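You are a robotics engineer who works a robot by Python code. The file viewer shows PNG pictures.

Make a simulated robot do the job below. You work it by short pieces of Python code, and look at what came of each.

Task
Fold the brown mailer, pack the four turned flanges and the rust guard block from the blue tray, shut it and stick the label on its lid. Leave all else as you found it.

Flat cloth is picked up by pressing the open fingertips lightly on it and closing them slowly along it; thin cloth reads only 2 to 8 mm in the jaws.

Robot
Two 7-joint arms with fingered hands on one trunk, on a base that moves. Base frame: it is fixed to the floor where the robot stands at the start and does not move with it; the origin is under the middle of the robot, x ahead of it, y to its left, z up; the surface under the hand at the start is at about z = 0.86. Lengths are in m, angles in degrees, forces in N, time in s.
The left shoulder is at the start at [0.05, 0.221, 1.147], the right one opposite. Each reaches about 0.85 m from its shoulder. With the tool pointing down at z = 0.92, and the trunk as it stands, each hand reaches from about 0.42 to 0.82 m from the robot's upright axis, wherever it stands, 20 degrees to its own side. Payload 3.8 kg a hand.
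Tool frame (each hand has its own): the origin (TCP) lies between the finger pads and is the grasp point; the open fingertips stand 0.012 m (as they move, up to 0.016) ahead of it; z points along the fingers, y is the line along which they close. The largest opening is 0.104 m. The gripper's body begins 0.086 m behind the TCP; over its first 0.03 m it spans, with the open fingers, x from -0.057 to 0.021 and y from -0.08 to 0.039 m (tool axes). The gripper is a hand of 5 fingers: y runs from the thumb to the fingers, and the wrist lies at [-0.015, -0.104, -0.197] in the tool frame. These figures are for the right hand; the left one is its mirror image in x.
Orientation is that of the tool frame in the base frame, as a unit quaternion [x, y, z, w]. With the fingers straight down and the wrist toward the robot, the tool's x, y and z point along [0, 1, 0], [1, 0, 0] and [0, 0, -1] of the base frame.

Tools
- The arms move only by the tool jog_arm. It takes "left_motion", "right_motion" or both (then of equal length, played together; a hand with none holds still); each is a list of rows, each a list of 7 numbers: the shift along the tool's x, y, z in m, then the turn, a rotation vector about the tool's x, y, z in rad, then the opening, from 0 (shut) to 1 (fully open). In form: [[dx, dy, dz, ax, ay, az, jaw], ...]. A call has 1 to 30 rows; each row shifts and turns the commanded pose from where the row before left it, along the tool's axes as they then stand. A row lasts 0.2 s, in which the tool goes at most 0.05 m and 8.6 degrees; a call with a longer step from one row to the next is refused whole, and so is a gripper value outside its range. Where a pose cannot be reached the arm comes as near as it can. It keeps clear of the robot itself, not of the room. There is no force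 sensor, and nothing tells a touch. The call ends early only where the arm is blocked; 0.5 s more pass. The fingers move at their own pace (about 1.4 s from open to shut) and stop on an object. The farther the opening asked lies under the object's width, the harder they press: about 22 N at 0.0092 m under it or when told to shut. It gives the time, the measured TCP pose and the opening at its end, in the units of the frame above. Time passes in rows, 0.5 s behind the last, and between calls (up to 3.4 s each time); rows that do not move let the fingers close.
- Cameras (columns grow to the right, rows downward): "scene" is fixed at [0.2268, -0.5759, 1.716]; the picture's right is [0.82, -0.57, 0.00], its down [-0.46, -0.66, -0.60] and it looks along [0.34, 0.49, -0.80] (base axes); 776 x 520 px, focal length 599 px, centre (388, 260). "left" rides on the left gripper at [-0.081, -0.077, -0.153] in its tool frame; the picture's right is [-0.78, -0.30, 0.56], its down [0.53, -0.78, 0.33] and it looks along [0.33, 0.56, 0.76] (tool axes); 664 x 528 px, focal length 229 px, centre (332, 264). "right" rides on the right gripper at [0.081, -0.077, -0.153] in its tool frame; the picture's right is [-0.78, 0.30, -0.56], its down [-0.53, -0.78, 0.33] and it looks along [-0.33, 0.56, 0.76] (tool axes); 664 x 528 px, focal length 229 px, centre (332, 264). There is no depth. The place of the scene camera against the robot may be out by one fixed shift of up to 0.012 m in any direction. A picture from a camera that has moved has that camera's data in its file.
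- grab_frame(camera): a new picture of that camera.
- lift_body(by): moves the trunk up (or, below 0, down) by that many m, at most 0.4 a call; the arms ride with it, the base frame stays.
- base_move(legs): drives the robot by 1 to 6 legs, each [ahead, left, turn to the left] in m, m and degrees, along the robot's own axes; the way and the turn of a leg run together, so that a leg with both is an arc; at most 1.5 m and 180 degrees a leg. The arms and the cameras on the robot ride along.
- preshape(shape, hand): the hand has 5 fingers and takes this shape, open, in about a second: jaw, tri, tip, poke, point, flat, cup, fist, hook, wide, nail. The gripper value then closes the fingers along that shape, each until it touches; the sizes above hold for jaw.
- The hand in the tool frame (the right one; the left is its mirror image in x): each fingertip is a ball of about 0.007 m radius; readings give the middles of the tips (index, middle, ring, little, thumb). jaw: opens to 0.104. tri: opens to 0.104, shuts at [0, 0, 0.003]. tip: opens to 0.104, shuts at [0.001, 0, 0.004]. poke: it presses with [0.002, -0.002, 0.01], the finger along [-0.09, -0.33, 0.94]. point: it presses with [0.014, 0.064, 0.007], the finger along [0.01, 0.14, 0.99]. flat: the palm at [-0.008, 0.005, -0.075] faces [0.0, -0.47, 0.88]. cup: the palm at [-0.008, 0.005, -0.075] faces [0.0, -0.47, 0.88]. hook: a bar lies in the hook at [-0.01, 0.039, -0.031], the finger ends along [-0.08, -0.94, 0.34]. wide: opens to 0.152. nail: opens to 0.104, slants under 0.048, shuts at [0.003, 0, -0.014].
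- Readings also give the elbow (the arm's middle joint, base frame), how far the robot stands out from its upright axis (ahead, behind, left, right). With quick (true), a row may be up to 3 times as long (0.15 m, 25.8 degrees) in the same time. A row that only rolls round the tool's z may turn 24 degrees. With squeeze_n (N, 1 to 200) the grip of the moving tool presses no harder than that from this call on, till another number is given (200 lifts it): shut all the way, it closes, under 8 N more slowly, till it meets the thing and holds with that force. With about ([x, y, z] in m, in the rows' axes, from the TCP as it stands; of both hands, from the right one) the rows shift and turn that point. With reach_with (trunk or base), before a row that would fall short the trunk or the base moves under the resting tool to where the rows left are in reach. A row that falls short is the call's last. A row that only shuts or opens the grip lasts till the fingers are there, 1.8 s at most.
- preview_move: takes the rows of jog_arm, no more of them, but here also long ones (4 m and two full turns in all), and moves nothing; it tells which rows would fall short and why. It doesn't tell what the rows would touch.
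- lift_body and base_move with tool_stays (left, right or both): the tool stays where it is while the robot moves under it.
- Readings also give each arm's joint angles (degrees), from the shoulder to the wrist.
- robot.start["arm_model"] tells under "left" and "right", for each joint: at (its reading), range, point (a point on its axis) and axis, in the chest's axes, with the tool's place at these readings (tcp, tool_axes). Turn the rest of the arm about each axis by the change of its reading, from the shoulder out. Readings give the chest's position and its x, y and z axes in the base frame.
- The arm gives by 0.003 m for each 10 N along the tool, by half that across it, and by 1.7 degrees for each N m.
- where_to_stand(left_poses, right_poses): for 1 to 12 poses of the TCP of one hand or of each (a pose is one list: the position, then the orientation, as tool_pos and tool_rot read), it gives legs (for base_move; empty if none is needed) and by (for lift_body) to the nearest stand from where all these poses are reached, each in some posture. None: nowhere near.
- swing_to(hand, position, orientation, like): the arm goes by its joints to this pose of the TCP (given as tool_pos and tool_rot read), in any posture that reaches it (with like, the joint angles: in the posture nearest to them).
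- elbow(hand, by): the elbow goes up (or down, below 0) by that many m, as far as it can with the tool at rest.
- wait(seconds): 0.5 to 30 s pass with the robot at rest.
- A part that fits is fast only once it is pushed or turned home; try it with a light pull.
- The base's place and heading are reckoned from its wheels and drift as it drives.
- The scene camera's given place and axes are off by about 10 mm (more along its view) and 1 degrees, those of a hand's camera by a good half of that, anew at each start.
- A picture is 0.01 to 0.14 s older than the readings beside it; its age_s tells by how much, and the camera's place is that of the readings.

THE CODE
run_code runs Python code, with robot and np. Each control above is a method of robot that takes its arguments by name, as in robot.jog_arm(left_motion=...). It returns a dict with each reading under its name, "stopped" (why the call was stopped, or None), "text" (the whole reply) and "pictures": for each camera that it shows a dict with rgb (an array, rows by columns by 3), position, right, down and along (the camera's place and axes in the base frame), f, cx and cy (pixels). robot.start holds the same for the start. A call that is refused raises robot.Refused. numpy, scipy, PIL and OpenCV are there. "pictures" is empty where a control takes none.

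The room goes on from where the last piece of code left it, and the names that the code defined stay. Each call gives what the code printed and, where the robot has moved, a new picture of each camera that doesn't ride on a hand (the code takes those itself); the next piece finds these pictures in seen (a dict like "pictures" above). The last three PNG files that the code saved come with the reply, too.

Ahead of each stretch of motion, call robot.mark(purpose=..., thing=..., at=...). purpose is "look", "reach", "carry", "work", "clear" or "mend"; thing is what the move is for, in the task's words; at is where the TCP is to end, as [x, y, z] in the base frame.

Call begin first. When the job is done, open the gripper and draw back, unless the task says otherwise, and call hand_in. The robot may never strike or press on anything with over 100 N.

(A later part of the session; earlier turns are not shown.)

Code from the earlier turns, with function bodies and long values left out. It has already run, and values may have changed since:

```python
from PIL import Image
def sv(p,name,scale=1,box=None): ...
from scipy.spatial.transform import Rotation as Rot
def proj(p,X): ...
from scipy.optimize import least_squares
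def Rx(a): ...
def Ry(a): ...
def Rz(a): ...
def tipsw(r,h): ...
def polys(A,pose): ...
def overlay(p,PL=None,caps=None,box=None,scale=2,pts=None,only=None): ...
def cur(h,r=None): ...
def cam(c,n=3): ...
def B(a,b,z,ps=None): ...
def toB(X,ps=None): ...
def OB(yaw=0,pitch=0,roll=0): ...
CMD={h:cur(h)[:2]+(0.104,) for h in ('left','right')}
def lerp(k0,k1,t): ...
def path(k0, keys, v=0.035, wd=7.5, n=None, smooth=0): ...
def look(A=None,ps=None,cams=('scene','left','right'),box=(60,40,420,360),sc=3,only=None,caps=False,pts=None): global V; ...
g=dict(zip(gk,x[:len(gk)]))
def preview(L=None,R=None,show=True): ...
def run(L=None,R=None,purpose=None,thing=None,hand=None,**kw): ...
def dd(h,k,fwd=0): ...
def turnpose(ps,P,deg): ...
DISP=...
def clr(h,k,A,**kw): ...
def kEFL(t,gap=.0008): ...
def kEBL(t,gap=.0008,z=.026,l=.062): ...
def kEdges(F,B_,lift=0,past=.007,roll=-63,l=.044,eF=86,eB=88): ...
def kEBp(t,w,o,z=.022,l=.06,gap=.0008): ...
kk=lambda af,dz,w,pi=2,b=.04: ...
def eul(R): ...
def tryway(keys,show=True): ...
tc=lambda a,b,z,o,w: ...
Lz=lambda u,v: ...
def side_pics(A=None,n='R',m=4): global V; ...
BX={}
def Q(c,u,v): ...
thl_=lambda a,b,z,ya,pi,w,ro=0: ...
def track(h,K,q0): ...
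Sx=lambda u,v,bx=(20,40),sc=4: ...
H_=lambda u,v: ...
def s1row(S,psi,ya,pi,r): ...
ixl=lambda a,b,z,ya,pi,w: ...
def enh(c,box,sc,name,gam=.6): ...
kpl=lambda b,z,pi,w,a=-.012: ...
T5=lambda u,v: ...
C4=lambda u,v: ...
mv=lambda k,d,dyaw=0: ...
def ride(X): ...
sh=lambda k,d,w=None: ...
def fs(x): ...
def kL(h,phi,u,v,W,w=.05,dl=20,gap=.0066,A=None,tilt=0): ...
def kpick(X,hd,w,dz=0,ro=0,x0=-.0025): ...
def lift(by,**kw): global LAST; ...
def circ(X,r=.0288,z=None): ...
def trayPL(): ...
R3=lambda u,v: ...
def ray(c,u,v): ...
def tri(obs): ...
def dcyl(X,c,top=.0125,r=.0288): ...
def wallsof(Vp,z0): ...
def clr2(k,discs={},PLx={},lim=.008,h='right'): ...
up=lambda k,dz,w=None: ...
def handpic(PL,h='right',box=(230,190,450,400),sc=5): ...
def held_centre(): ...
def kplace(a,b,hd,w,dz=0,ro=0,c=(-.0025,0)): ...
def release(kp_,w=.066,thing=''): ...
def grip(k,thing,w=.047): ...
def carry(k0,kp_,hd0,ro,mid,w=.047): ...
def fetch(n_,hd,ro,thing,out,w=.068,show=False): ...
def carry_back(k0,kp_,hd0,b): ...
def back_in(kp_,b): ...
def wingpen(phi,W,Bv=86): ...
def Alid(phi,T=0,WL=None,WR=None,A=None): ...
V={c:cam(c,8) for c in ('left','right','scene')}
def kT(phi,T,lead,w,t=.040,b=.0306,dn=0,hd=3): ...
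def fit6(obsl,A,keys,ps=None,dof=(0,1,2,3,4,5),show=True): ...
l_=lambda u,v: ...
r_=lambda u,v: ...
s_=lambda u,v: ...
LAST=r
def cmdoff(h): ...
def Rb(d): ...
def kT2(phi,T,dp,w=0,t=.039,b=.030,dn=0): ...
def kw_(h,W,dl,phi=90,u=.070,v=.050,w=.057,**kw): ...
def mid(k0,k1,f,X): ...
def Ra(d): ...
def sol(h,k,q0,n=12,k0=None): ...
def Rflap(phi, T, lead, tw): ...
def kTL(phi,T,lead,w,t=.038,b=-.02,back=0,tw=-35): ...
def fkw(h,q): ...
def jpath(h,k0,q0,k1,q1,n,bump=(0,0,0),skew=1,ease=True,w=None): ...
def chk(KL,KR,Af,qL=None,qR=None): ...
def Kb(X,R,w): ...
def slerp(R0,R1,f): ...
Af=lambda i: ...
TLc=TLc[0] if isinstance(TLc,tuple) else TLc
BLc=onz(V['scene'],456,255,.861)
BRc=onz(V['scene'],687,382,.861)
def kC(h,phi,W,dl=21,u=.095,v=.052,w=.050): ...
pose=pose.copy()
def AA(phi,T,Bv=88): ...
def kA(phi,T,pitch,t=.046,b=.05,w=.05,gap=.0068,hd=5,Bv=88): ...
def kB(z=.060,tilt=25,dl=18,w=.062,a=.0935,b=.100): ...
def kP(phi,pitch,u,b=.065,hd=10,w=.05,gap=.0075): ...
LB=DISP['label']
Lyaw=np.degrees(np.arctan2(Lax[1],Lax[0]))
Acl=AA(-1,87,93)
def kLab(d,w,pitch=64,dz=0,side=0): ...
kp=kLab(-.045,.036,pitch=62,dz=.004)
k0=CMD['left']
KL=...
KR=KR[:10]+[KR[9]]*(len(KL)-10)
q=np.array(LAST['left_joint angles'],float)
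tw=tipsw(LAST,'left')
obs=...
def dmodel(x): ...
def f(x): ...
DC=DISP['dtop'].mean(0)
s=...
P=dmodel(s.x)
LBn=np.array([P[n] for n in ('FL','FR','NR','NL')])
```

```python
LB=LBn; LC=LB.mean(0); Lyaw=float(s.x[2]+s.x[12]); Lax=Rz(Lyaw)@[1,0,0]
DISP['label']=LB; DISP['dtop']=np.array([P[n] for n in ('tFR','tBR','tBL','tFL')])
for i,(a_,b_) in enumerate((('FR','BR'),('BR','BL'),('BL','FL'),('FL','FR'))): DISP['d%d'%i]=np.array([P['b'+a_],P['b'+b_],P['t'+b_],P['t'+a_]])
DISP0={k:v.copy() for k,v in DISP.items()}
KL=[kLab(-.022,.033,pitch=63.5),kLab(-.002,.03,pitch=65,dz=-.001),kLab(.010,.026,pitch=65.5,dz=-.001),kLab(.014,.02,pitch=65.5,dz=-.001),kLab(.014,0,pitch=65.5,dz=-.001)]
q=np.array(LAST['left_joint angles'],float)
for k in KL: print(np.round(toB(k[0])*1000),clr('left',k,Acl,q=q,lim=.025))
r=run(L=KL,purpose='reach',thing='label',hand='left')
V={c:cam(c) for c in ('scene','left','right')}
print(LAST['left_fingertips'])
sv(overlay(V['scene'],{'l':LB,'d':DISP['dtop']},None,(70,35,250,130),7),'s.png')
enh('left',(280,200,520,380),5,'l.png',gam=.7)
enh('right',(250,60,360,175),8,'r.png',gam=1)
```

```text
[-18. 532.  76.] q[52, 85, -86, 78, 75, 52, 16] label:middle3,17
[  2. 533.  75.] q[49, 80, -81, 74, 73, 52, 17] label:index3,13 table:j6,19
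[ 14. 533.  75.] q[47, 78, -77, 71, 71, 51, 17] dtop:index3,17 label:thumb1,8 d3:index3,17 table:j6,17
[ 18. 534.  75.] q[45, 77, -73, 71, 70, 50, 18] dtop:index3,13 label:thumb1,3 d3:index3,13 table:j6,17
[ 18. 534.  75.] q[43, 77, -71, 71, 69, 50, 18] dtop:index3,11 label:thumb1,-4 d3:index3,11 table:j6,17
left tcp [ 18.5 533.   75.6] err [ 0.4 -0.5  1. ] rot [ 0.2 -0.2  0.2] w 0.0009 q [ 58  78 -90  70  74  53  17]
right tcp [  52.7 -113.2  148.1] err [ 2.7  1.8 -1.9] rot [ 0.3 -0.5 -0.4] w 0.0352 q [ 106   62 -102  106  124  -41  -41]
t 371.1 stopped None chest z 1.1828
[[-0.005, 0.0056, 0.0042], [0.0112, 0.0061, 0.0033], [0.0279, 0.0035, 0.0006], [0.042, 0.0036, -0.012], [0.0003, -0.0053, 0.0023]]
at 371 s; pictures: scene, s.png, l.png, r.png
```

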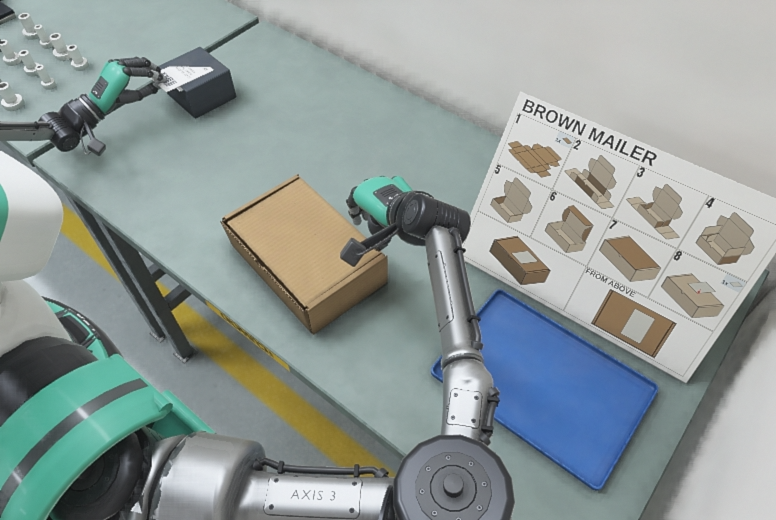

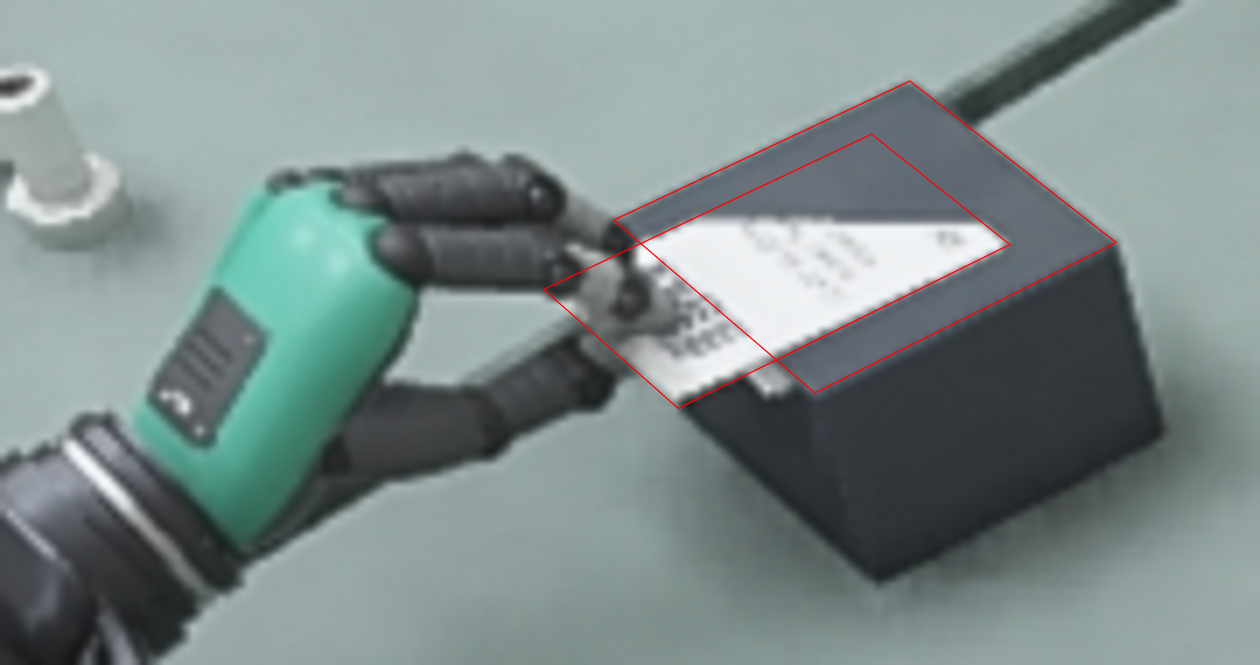

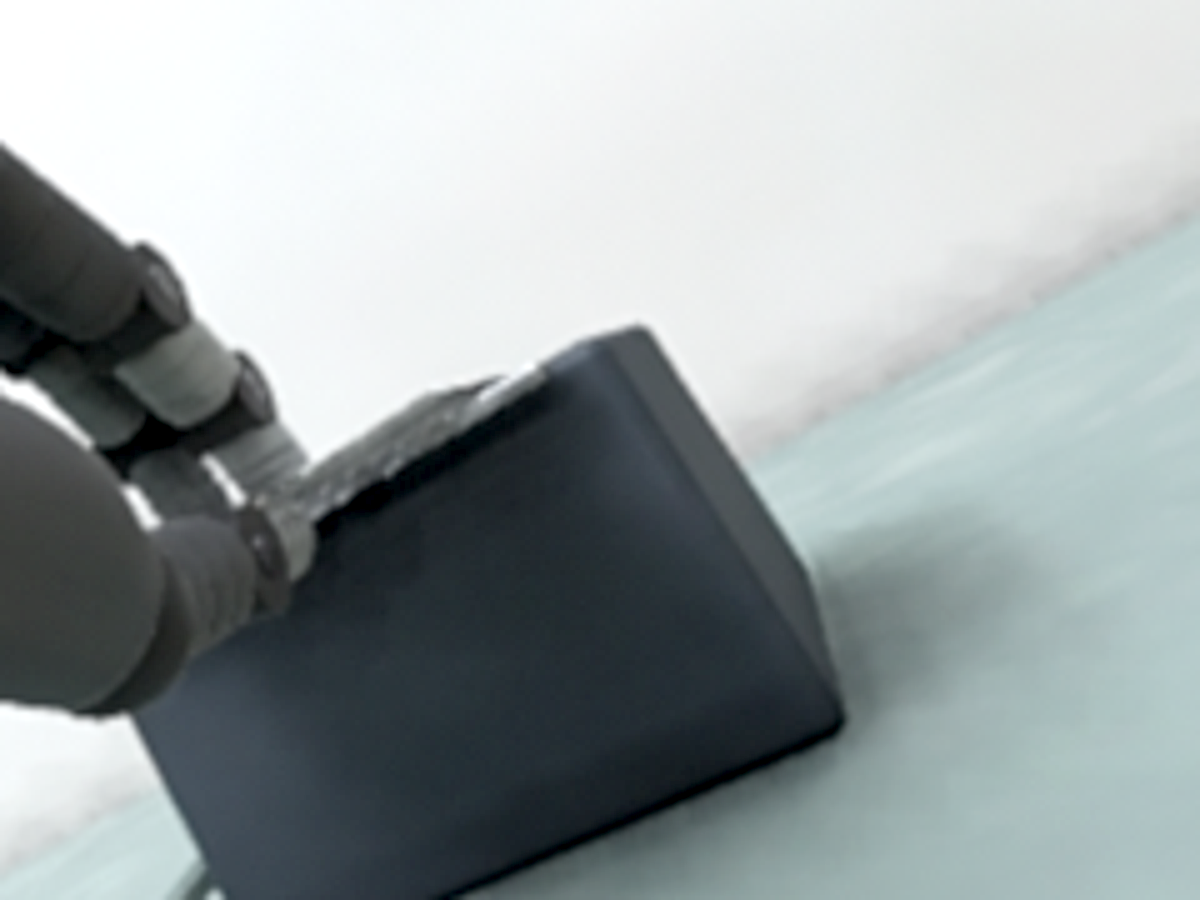

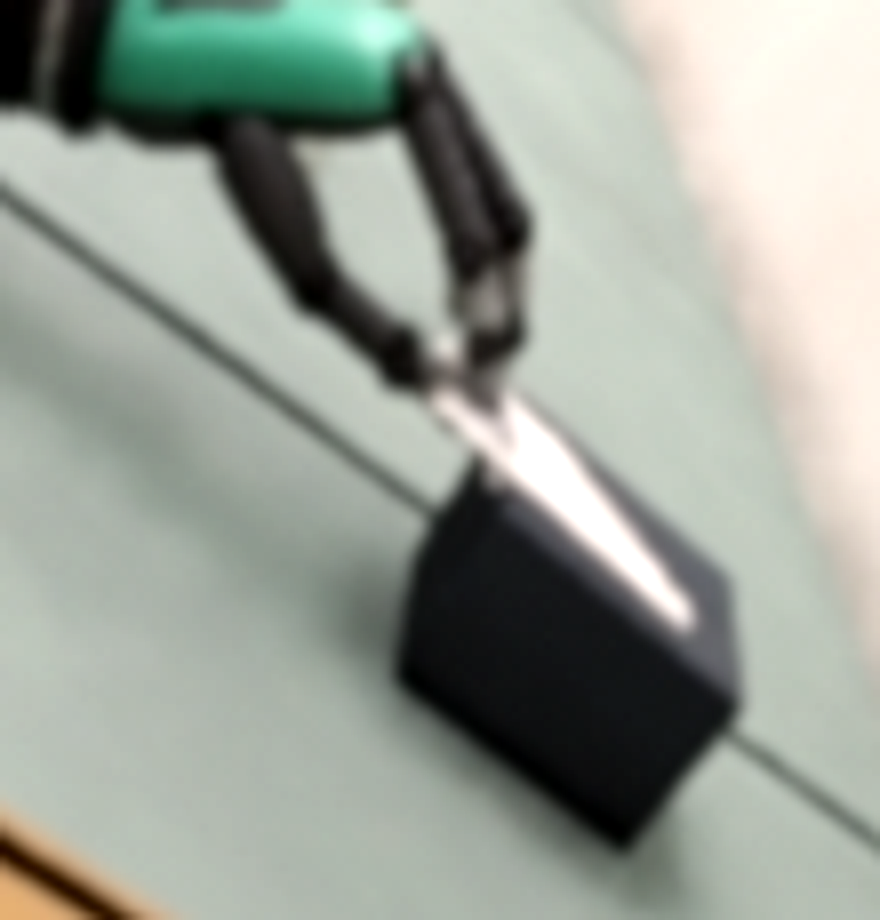

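```python
def kPull(bk,dz,pitch):
    k=kLab(.014-bk,0,pitch=pitch,dz=dz); return k
KL=[kPull(.004,.002,66),kPull(.011,.007,67.5),kPull(.022,.016,70),kPull(.036,.030,73.5),kPull(.05,.048,78)]
q=np.array(LAST['left_joint angles'],float)
for k in KL: print(np.round(toB(k[0])*1000),clr('left',k,Acl,q=q,lim=.025))
r=run(L=KL,purpose='carry',thing='label',hand='left')
V={c:cam(c) for c in ('scene','left','right')}
print(LAST['left_fingertips'])
sv(overlay(V['scene'],{'l':LB,'d':DISP['dtop']},None,(50,15,250,130),6),'s.png')
enh('left',(280,200,520,380),5,'l.png',gam=.7)
enh('right',(230,30,360,175),7,'r.png',gam=1)
```

```text
[ 14. 533.  78.] q[53, 78, -84, 71, 73, 53, 17] dtop:index3,15 label:thumb3,-5 d3:index3,15 table:j6,18
[  7. 533.  83.] q[49, 79, -80, 72, 73, 54, 16] dtop:index3,24 label:thumb3,-5 d3:index3,24 table:j6,17
[ -4. 533.  91.] q[44, 81, -76, 74, 74, 57, 16] label:thumb3,8 table:j6,17
[-18. 532. 105.] q[40, 82, -73, 76, 76, 61, 15] table:j6,17
[-32. 531. 123.] q[37, 84, -71, 78, 77, 67, 14] table:j6,18
left tcp [-30.8 531.9 122.8] err [ 1.4  0.6 -0.2] rot [0.1 0.2 0.1] w 0.0001 q [ 54  84 -89  78  79  68  14]
right tcp [  52.7 -113.   148.2] err [ 2.7  2.  -1.8] rot [ 0.3 -0.5 -0.4] w 0.0352 q [ 106   62 -102  106  124  -41  -41]
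t 373.0 stopped None chest z 1.1828
[[-0.0023, 0.0061, 0.0039], [0.0106, 0.0041, 0.0019], [0.0267, 0.0019, -0.0012], [0.042, 0.0036, -0.012], [-0.0002, -0.004, 0.0007]]
at 373 s; pictures: scene, s.png, l.png, r.png
```

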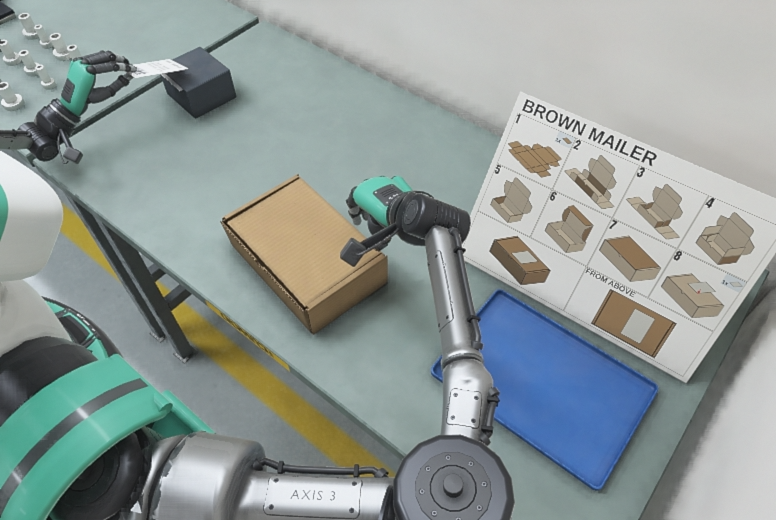

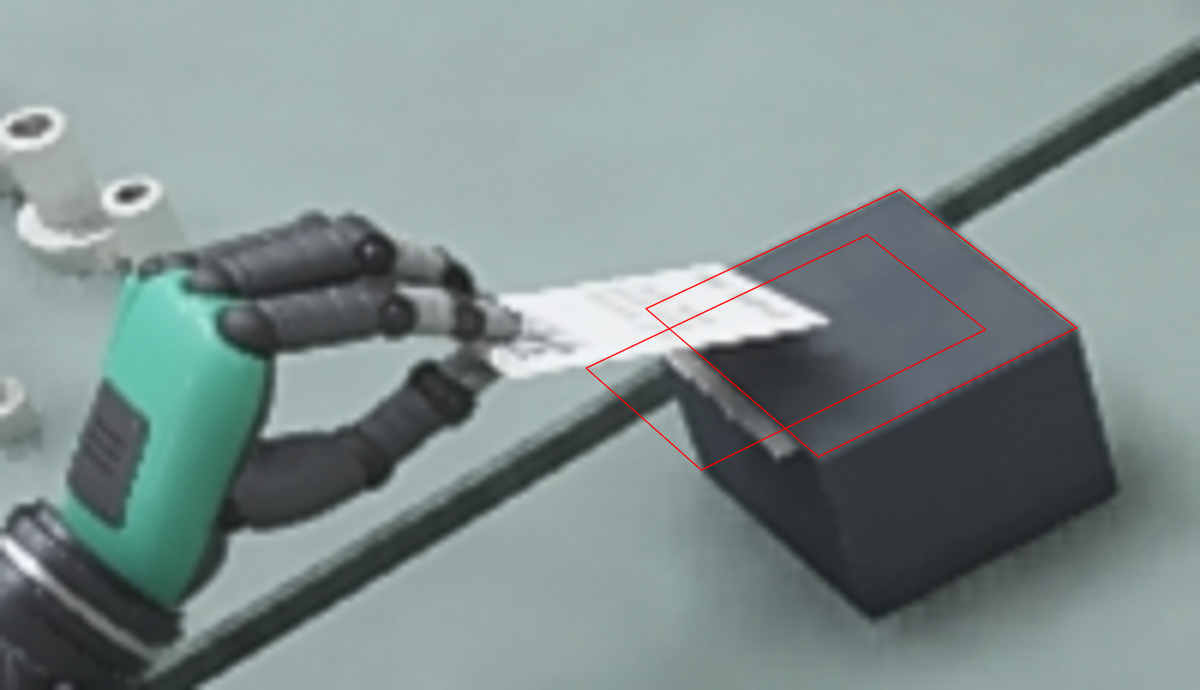

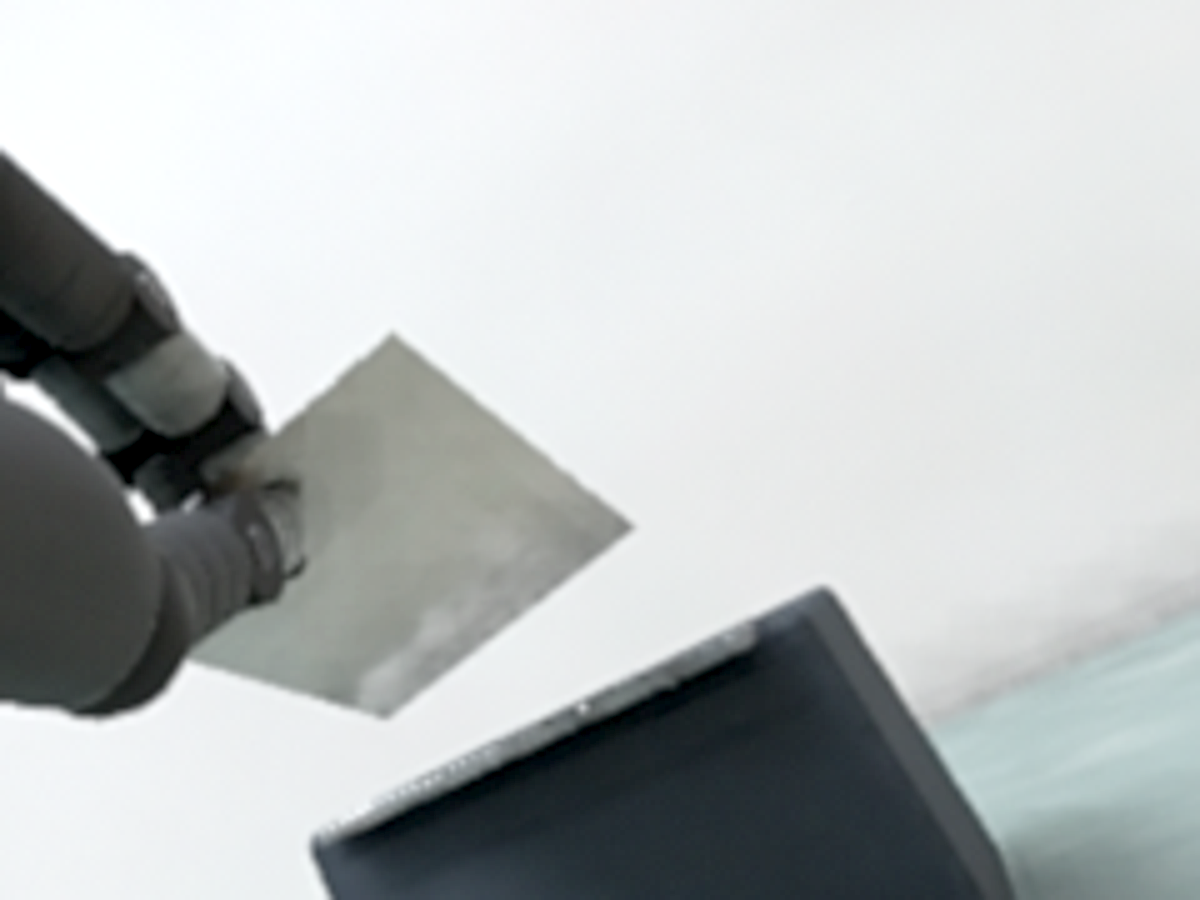

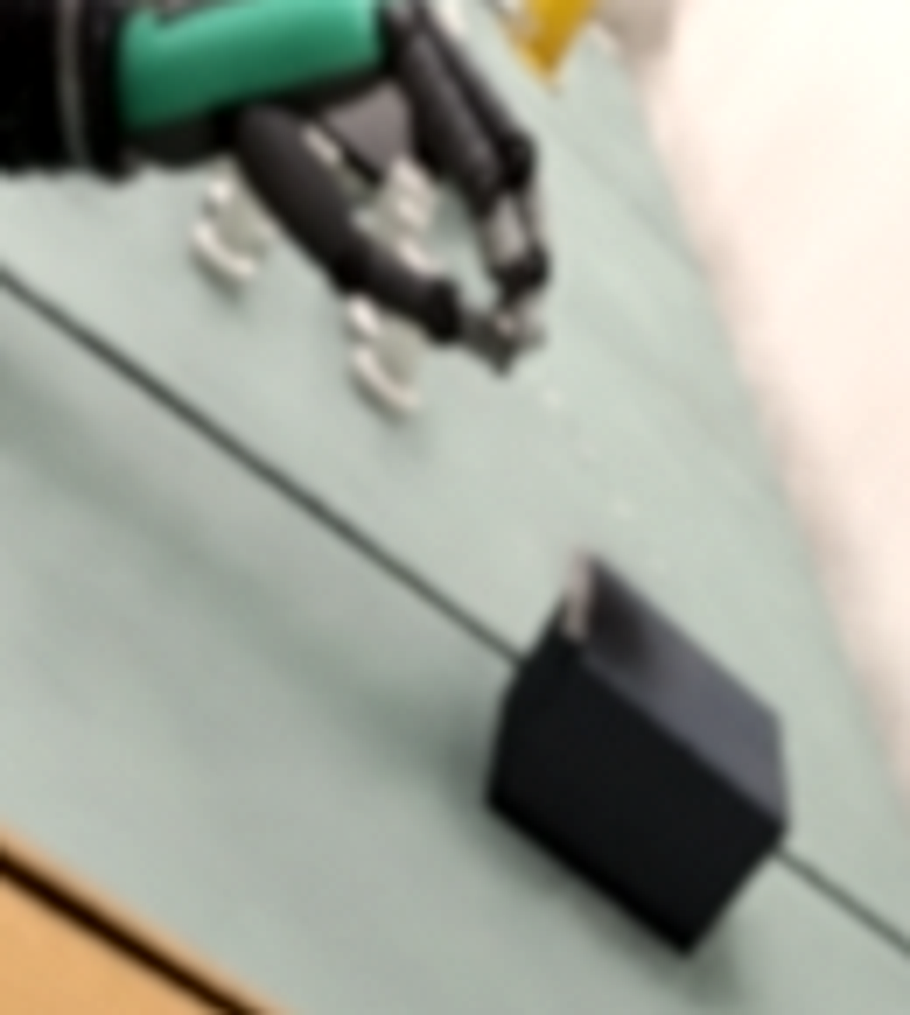

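```python
LLn,LWd=.115,.078
LCOR=dict(NR=(-1,-1),NL=(-1,1),FR=(1,-1),FL=(1,1))
def fitlab(obs,lines=(),X0=None,R0=None,show=True):
    p,R,_=cur('left')
    X0=p+R@[0,0,.047] if X0 is None else X0; R0=np.stack([R[:,2],R[:,0],R[:,1]],1) if R0 is None else R0
    def M(x): return X0+x[:3],R0@Rot.from_rotvec(x[3:6]).as_matrix()
    def cor(x,n): c,Rl=M(x); return c+Rl@[LCOR[n][0]*LLn/2,LCOR[n][1]*LWd/2,0]
    def f(x):
        o=[]
        for c,n,uv in obs: o+=list(proj(V[c],cor(x,n))-uv)
        for c,n1,n2,uv in lines:
            a_,b_=proj(V[c],cor(x,n1)),proj(V[c],cor(x,n2)); d=(b_-a_)/np.linalg.norm(b_-a_); o.append(d[0]*(uv-a_)[1]-d[1]*(uv-a_)[0])
        return np.array(o)
    s=least_squares(f,np.zeros(6),x_scale=[.001]*3+[.01]*3); c,Rl=M(s.x)
    if show:
        print('res',s.fun.round(1)); print('corners box',{n:np.round(toB(cor(s.x,n))*1000,1).tolist() for n in LCOR})
        print('yaw,pitch(nose down +),roll in box',Rot.from_matrix(Rz(-pose[3])@Rl).as_euler('ZYX',degrees=True).round(1))
        print('tips on label',[((Rl.T@(t-c))*1000).round(1).tolist() for t in tipsw(LAST,'left')])
    return c,Rl
s6=lambda u,v:np.array([50+(u+.5)/6,15+(v+.5)/6])
cL,RLb=fitlab([('left','NR',Q('left',394,332)),('left','FR',Q('left',635,527)),('left','FL',Q('left',385,718)),('scene','NR',s6(508,378)),('scene','FR',s6(831,321)),('scene','FL',s6(714,262))],[('left','FL','NL',Q('left',190,660)),('left','NR','NL',Q('left',272,438))])
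p,R,_=cur('left'); LREL=(R.T@(cL-p),R.T@RLb); print(LREL)
```

```text
res [ 0.  -0.1  1.2 -0.4 -1.   0.   0.6  0.2  0.2  0.   0.5 -0.6  1.1 -0.6]
corners box {'NR': [-40.0, 493.9, 133.5], 'NL': [-47.0, 570.7, 121.5], 'FR': [70.4, 499.0, 101.5], 'FL': [63.4, 575.7, 89.5]}
yaw,pitch(nose down +),roll in box [ 2.6 16.2 -9.2]
tips on label [[-40.6, -4.1, 4.8], [-42.5, 9.0, 4.7], [-45.4, 25.2, 4.9], [-56.3, 40.2, 8.3], [-43.1, -0.4, -5.1]]
(array([ 0.001 , -0.0021,  0.0441]), array([[-0.0003,  0.987 ,  0.1609],
       [-0.0692, -0.1605,  0.9846],
       [ 0.9976, -0.0108,  0.0683]]))
at 373 s; pictures: none, as the robot has not moved
```

```python
import cv2
ims=[cam('scene')['rgb'].astype(float) for _ in range(4)]; im=np.mean(ims,0).astype(np.uint8)
Image.fromarray(im).crop((570,215,776,385)).resize((206*6,170*6),Image.BICUBIC).save('c1.png')
# rectify on the card's plane
e1=(BRc-BLc)/np.linalg.norm(BRc-BLc); e2=TLc-BLc; e2-=e1*(e2@e1); e2/=np.linalg.norm(e2)
S=3000; U,Vv=np.meshgrid(np.arange(0,int(.43*S)),np.arange(0,int(.20*S)))
X=BLc+U[...,None]/S*e1+(.20-Vv[...,None]/S)*e2; c=V['scene']; d=X-c['position']
mu=c['cx']+c['f']*(d@c['right'])/(d@c['along'])-.5; mv=c['cy']+c['f']*(d@c['down'])/(d@c['along'])-.5
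rec=cv2.remap(im,mu.astype(np.float32),mv.astype(np.float32),cv2.INTER_CUBIC); Image.fromarray(rec).save('c2.png')
```

```text
at 373 s; pictures: c1.png, c2.png
```

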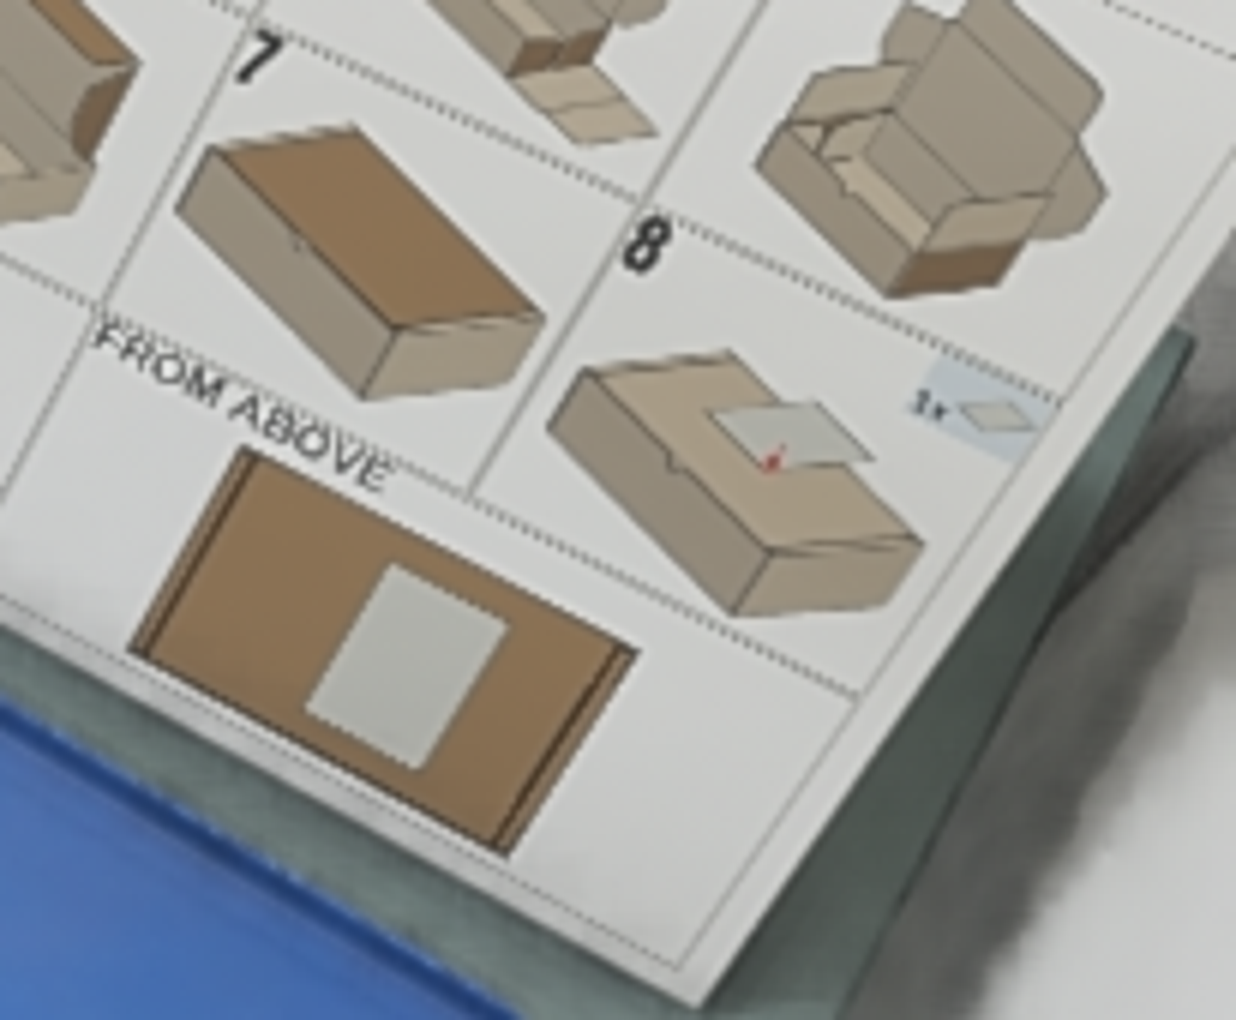

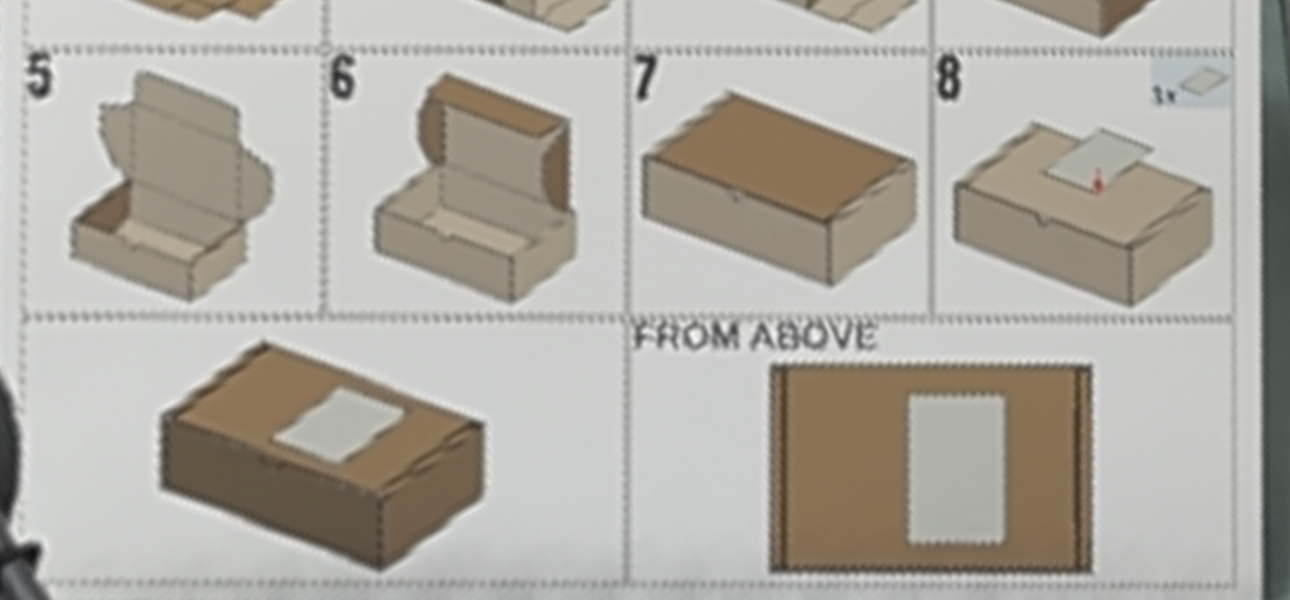

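```python
TA,TB=-.002,-.0197
def kLay(th,dz=0,w=0,da=0,db=0,dy=0,dr=0):
    Rl=Rz(pose[3]+dy)@Ry(th)@Rx(dr); far=B(TA+LLn/2+da,TB+db,.0752+dz); c=far-Rl[:,0]*LLn/2; R=Rl@LREL[1].T; return (c-R@LREL[0],R,w)
for th in (13,15,17):
    k=kLay(th); print(th,np.round(toB(k[0])*1000),eul(k[1]),round(dd('left',k),3),clr('left',k,Acl,lim=.03))
kh=kLay(15,dz=.010); k0=CMD['left']
KL=path(k0,[Kb((-28,440,140),slerp(k0[1],kh[1],.15),0),Kb((-12,150,142),slerp(k0[1],kh[1],.7),0),sh(kh,(.004,.02,.018)),kh],v=.036,wd=7,smooth=2)
KL=KL[:-1]+[lerp(KL[-2],kh,.65),kh]
chk(KL,None,Acl); preview(L=KL+[kLay(15),sh(kLay(15),(-.04,0,.01),.012)])
```

```text
13 [-44. -21.  97.] [-46.  77.  45.] 0.375 F:thumb0,3 LID:thumb1,6 T:thumb1,6
15 [-43. -21. 100.] [-40.  76.  39.] 0.366 F:thumb0,6 LID:thumb1,10 T:thumb1,10
17 [-42. -21. 104.] [-36.  74.  34.] 0.358 F:thumb0,11 LID:thumb1,15 T:thumb1,15
0 L[-31, 497, 129] 0.49 q[49, 87, -84, 86, 81, 67, 7] 
1 L[-29, 462, 134] 0.47 q[45, 88, -80, 94, 83, 66, 0] 
2 L[-27, 427, 138] 0.44 q[42, 89, -77, 100, 85, 66, -6] 
3 L[-25, 392, 139] 0.42 q[39, 89, -75, 106, 87, 66, -13] 
4 L[-23, 357, 140] 0.40 q[37, 88, -72, 111, 89, 65, -19] 
5 L[-22, 322, 141] 0.38 q[35, 86, -70, 115, 90, 65, -26] 
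6 L[-20, 287, 141] 0.37 q[32, 83, -68, 118, 92, 64, -33] 
7 L[-18, 252, 141] 0.36 q[30, 80, -66, 121, 92, 64, -39] 
8 L[-17, 217, 141] 0.35 q[28, 76, -64, 124, 93, 62, -46] 
9 L[-17, 182, 140] 0.34 q[26, 71, -62, 125, 93, 61, -53] 
10 L[-18, 147, 140] 0.33 q[23, 65, -61, 127, 93, 59, -60] 
11 L[-20, 112, 138] 0.33 q[21, 59, -60, 127, 92, 58, -67] 
12 L[-25, 78, 135] 0.33 q[19, 52, -60, 127, 90, 56, -73] 
13 L[-31, 43, 132] 0.33 q[16, 46, -60, 126, 88, 54, -78] 
14 L[-37, 9, 127] 0.34 q[14, 39, -61, 125, 85, 53, -82] 
15 L[-41, -10, 116] 0.35 q[12, 35, -61, 122, 81, 52, -83] 
16 L[-43, -21, 110] 0.36 q[10, 33, -61, 121, 79, 51, -82] 
preview(19 rows): every row is in reach
at 373 s; pictures: scene
```

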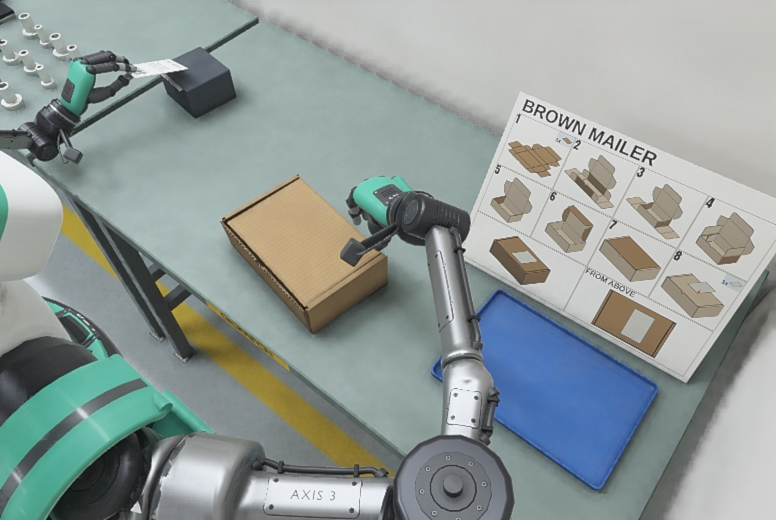

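```python
kh=kLay(16,dz=.010); k0=CMD['left']
KL=path(k0,[Kb((-28,440,142),slerp(k0[1],kh[1],.15),0),Kb((-12,150,144),slerp(k0[1],kh[1],.7),0),sh(kh,(.004,.02,.018)),kh],v=.036,wd=7,smooth=2)
KL=[lerp(k0,KL[0],.4)]+KL[:-1]+[lerp(KL[-2],kh,.65),kh]
r=run(L=KL,purpose='carry',thing='label',hand='left')
def labpoly(c,Rl): return np.array([c+Rl@[sa*LLn/2,sb*LWd/2,0] for sa,sb in ((1,1),(1,-1),(-1,-1),(-1,1))])
def labnow(): p,R,_=cur('left'); return p+R@LREL[0],R@LREL[1]
TGT=labpoly(B(TA,TB,.0745),Rz(pose[3]))
def labpics(pred=True):
    global V
    V={c:cam(c) for c in ('scene','left','right')}; PL={'lid':polys(Acl,pose)['LID'],'F':polys(Acl,pose)['F'],'t':TGT}
    if pred: PL['l']=labpoly(*labnow())
    for c,bx,sc in (('scene',(200,160,420,345),5),('left',(230,170,520,430),4),('right',(90,130,350,380),4)):
        sv(overlay(V[c],PL,None,bx,sc),c+'.png'); BX[c]=(bx,sc)
labpics()
```

```text
left tcp [-43.4 -20.2 111.2] err [-0.9  0.4 -0.9] rot [ 0.2  0.3 -0.2] w 0.0005 q [ 50  39 -99 122 101  80 -84]
right tcp [  52.7 -113.1  148.2] err [ 2.7  1.9 -1.8] rot [ 0.3 -0.5 -0.4] w 0.0352 q [ 106   62 -102  106  124  -41  -41]
t 377.2 stopped None chest z 1.1819
at 377 s; pictures: scene, scene.png, left.png, right.png
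```

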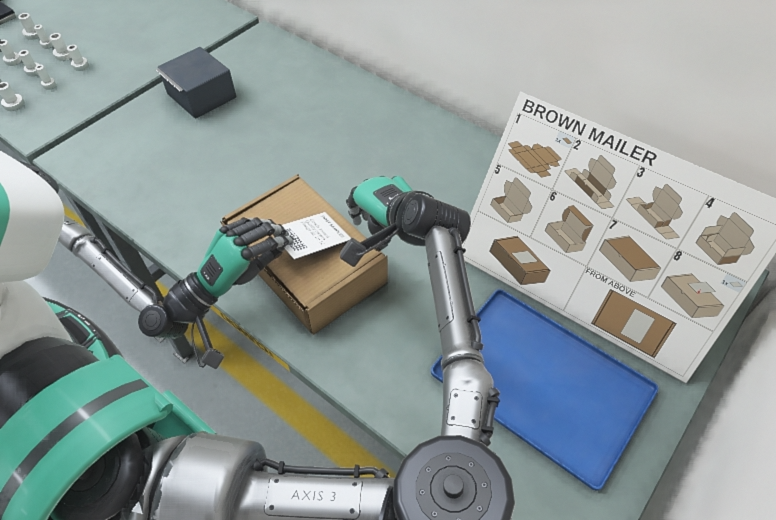

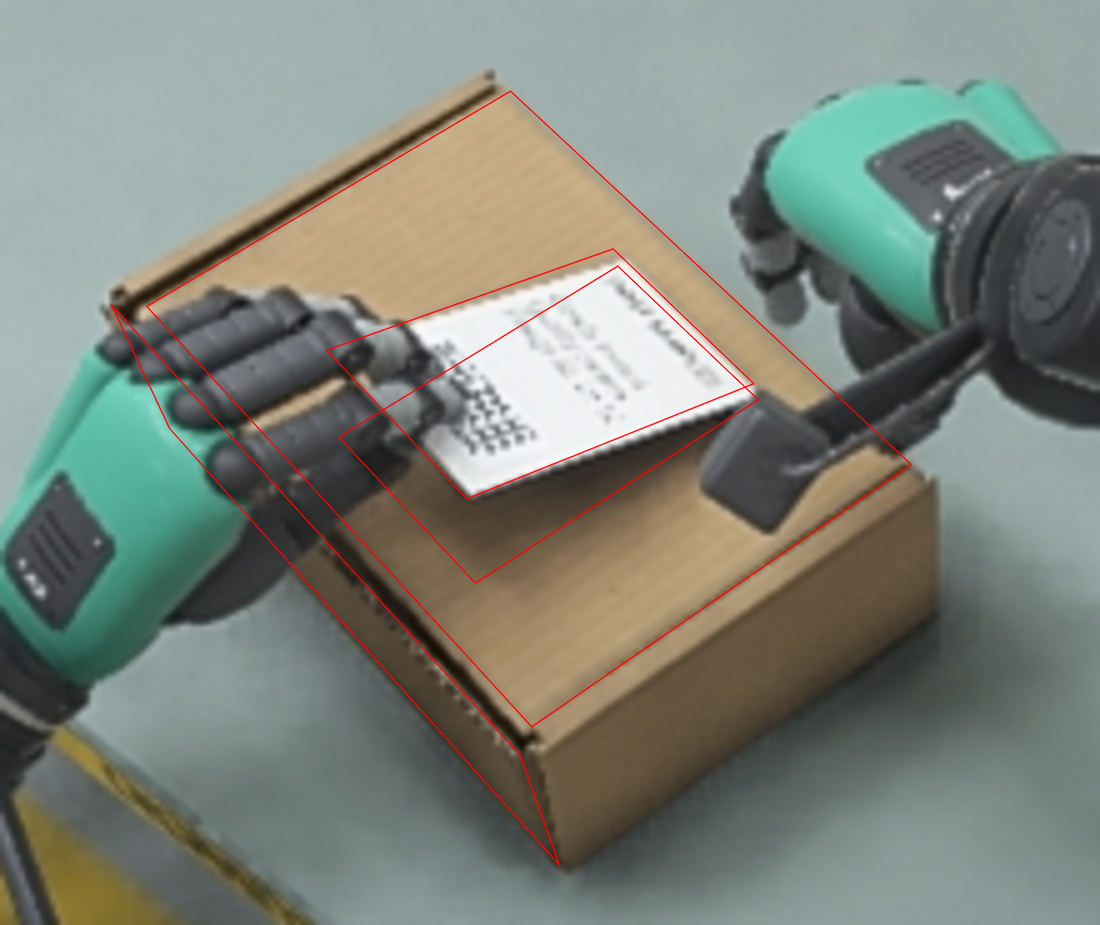

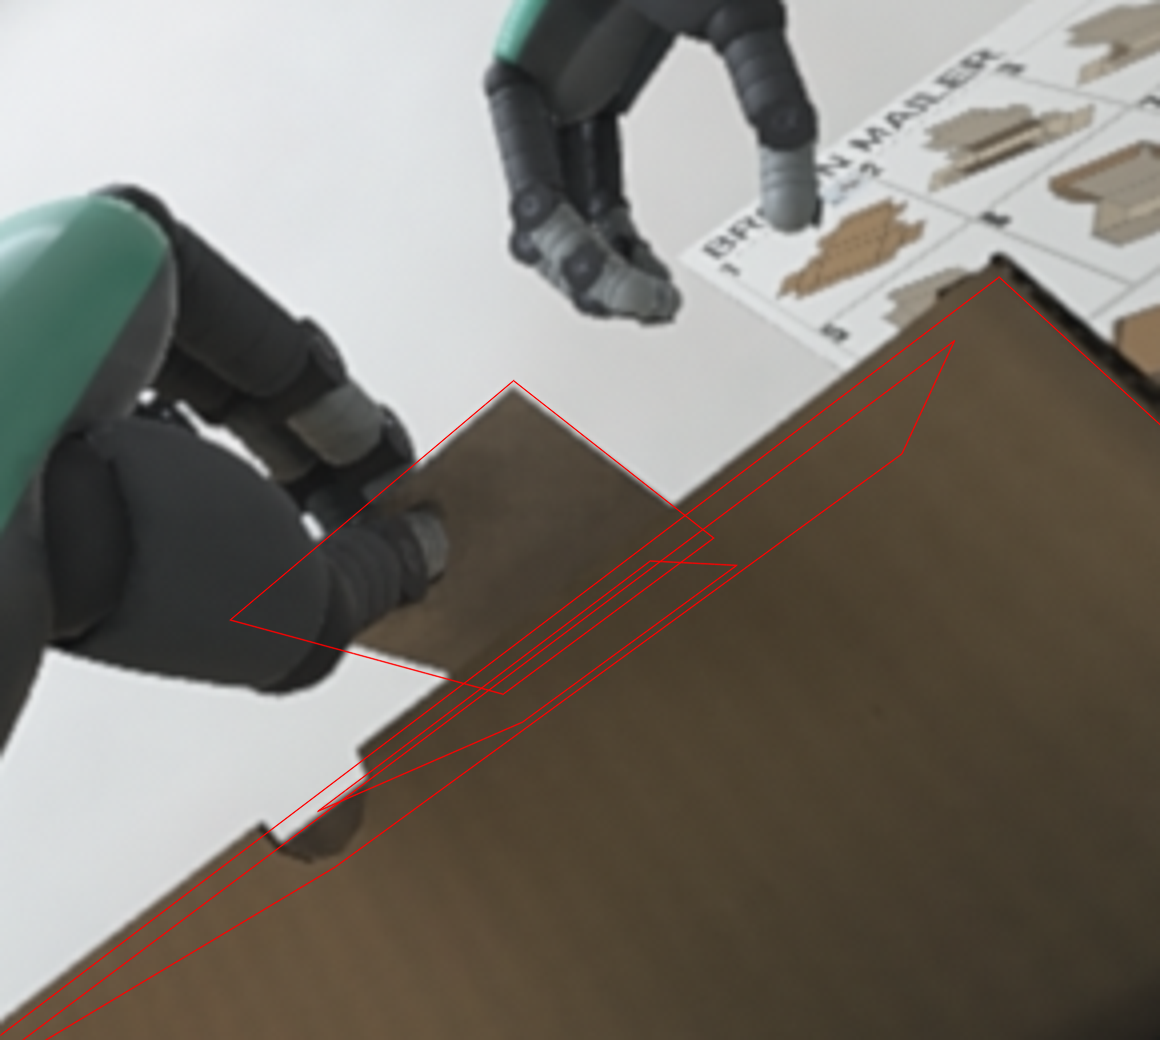

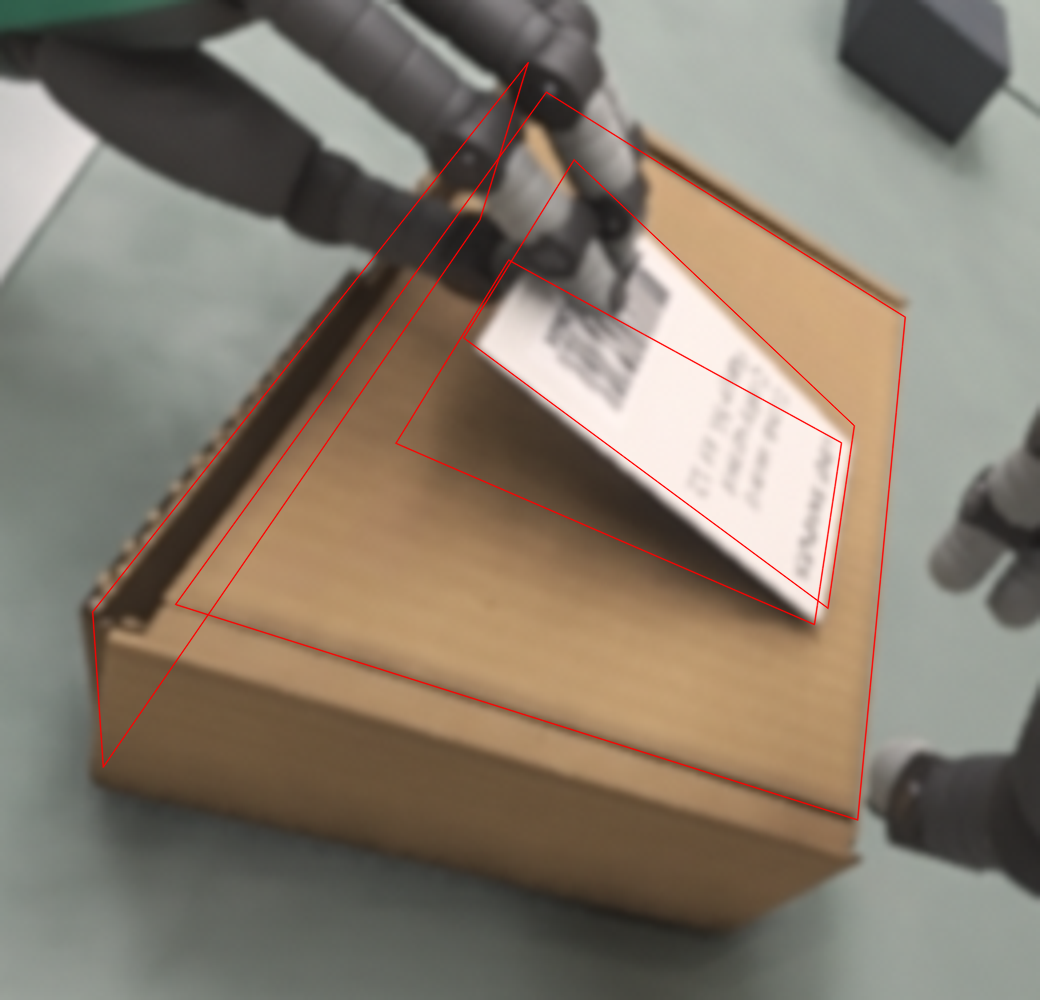

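```python
ob=[('scene','sBL',Q('scene',492,70)),('scene','sBR',Q('scene',936,479)),('scene','sFR',Q('scene',541,750)),('scene','sFL',Q('scene',113,288)),('scene','lHL',Q('scene',503,88)),('scene','lHR',Q('scene',905,462)),('scene',('base',-g['Ds'],-g['W2']),Q('scene',567,872)),('scene',('base',g['Ds'],-g['W2']),Q('scene',940,612)),
('right','sBR',Q('right',861,858)),('right','sFR',Q('right',108,634)),('right','sBL',Q('right',907,298)),('right','lHL',Q('right',903,318)),('right','lHR',Q('right',858,818)),('right','lFR',Q('right',162,603)),('right','fTopR',Q('right',83,607))]
A1,p1=fit6(ob,Acl,['LID','B','F'],dof=(0,1,5))
c0,R0_=labnow()
cL,RLb=fitlab([('scene','FL',Q('scene',617,258)),('scene','FR',Q('scene',757,399)),('scene','NR',Q('scene',470,497)),('right','FL',Q('right',851,436)),('right','FR',Q('right',818,628)),('right','NR',Q('right',472,346)),('left','NR',Q('left',515,388))],[('left','NR','FR',Q('left',672,507)),('left','NL','FL',Q('left',445,675)),('right','NL','FL',Q('right',645,237)),('scene','NL','FL',Q('scene',415,325))],c0,R0_)
print(np.round(toB(labpoly(cL,RLb),p1)*1000,1))
```

```text
{'LID': 88.0, 'B': 92.4, 'F': 86.6} phi -0.5 d [-2.5 -0.8  0.   0.   0.   0.3] res [ 0.6  0.7 -0.6 -0.6 -0.8 -0.1  0.4  1.   0.4  1.3  0.8  0.9 -0.4  0.9 -0.6 -0.1  0.3 -1.   0.5 -1.2  0.3  0.8 -0.7 -1.  -1.1  0.4  0.7  0.1 -0.3  2.1]
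res [ 1.   0.   0.3 -0.4  0.1  0.2 -0.1  1.  -0.2 -1.4 -0.7 -0.3  1.  -0.3  0.7 -1.5  1.3  0.8]
corners box {'NR': [-54.5, -58.2, 114.7], 'NL': [-52.5, 19.8, 115.6], 'FR': [54.6, -60.6, 78.4], 'FL': [56.6, 17.3, 79.3]}
yaw,pitch(nose down +),roll in box [-1.3 18.4  0.7]
tips on label [[-44.6, -5.4, 5.6], [-44.8, 9.3, 5.6], [-48.3, 26.8, 5.3], [-60.0, 40.2, 7.8], [-45.5, -0.3, -4.5]]
[[ 59.2  17.8  79.3]
 [ 56.7 -60.2  78.4]
 [-52.3 -57.1 114.7]
 [-49.8  20.8 115.6]]
at 377 s; pictures: none, as the robot has not moved
```

```python
pose=p1.copy(); Acl=dict(A1); TGT=labpoly(B(TA,TB,.0745),Rz(pose[3]))
p,R,_=cur('left'); LREL=(R.T@(cL-p),R.T@RLb); eL=(p-CMD['left'][0],R@CMD['left'][1].T)
k=kLay(17.6,dz=-.002); kl=(k[0]-eL[0],eL[1].T@k[1],0); print(np.round(toB(kl[0])*1000,1),np.round(toB(CMD['left'][0])*1000,1),clr('left',k,Acl,lim=.03))
FT=np.array(LAST['right_fingertips']); print(FT)
p,R,_=cur('right'); eR=(p-CMD['right'][0],R@CMD['right'][1].T)
def kPr(a,z,b=TB,hd=None,pitch=None):
    # right thumb and index level, side by side across the label
    d=FT[0]-FT[4]; hd_=90-np.degrees(np.arctan2(d[0],d[1])) if hd is None else hd; R=OB(hd_,np.degrees(np.arctan2(d[2],d[1])) if pitch is None else pitch)
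    X=B(a,b,z)-R@(FT[0]+FT[4])/2; return (X-eR[0],eR[1].T@R,.034)
kr=kPr(.0445,.083); print(eul(kr[1]),np.round(toB(kr[0]+eR[0]+FT@(eR[1]@kr[1]).T)*1000,1))
KR=path(CMD['right'],[sh(kr,(0,-.012,.035)),sh(kr,(0,0,.012))],v=.028,wd=6,smooth=1)+[sh(kr,(0,0,.004)),kr]
KL=path(CMD['left'],[kl],n=2); KL+=[kl]*(len(KR)-2)
chk(KL,KR,Acl); preview(L=KL,R=KR)
```

```text
[-43.  -20.8 105.1] [-40.1 -19.5 112.1] F:thumb0,11 LID:thumb1,13 T:thumb1,13
[[ 0.006   0.0241  0.0042]
 [-0.0113  0.0237  0.0038]
 [-0.0266  0.0247  0.0003]
 [-0.0431  0.027  -0.0117]
 [ 0.     -0.0254  0.0026]]
[83.  1.  0.] [[ 44.5   5.2  83. ]
 [ 61.6   2.8  83.4]
 [ 76.9   1.8  86.9]
 [ 93.5   1.7  99. ]
 [ 44.5 -44.6  83. ]]
0 L[-42, -20, 109] 0.36 q[38, 39, -88, 121, 95, 73, -85]  | R[50, -88, 141] 0.43 q[96, 57, -90, 104, 113, -48, -32] 
1 L[-43, -21, 105] 0.36 q[30, 37, -81, 120, 90, 69, -85] F:thumb0,11 | R[47, -62, 133] 0.44 q[91, 50, -84, 102, 105, -53, -26] 
2 L[-43, -21, 105] 0.36 q[24, 36, -76, 120, 87, 65, -85] F:thumb0,11 | R[45, -37, 121] 0.45 q[88, 44, -80, 98, 99, -58, -22] 
3 L[-43, -21, 105] 0.36 q[20, 35, -72, 120, 85, 62, -85] F:thumb0,11 | R[45, -21, 100] 0.46 q[84, 40, -78, 96, 95, -59, -21] 
4 L[-43, -21, 105] 0.36 q[17, 34, -69, 120, 83, 59, -84] F:thumb0,11 | R[45, -21, 92] 0.46 q[81, 40, -75, 96, 93, -60, -22] B:ring3,11 LID:middle3,8
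5 L[-43, -21, 105] 0.36 q[14, 33, -66, 120, 81, 57, -84] F:thumb0,11 | R[45, -21, 88] 0.46 q[79, 39, -73, 96, 91, -61, -22] B:ring3,7 LID:middle3,4
preview(6 rows): every row is in reach
at 377 s; pictures: scene
```

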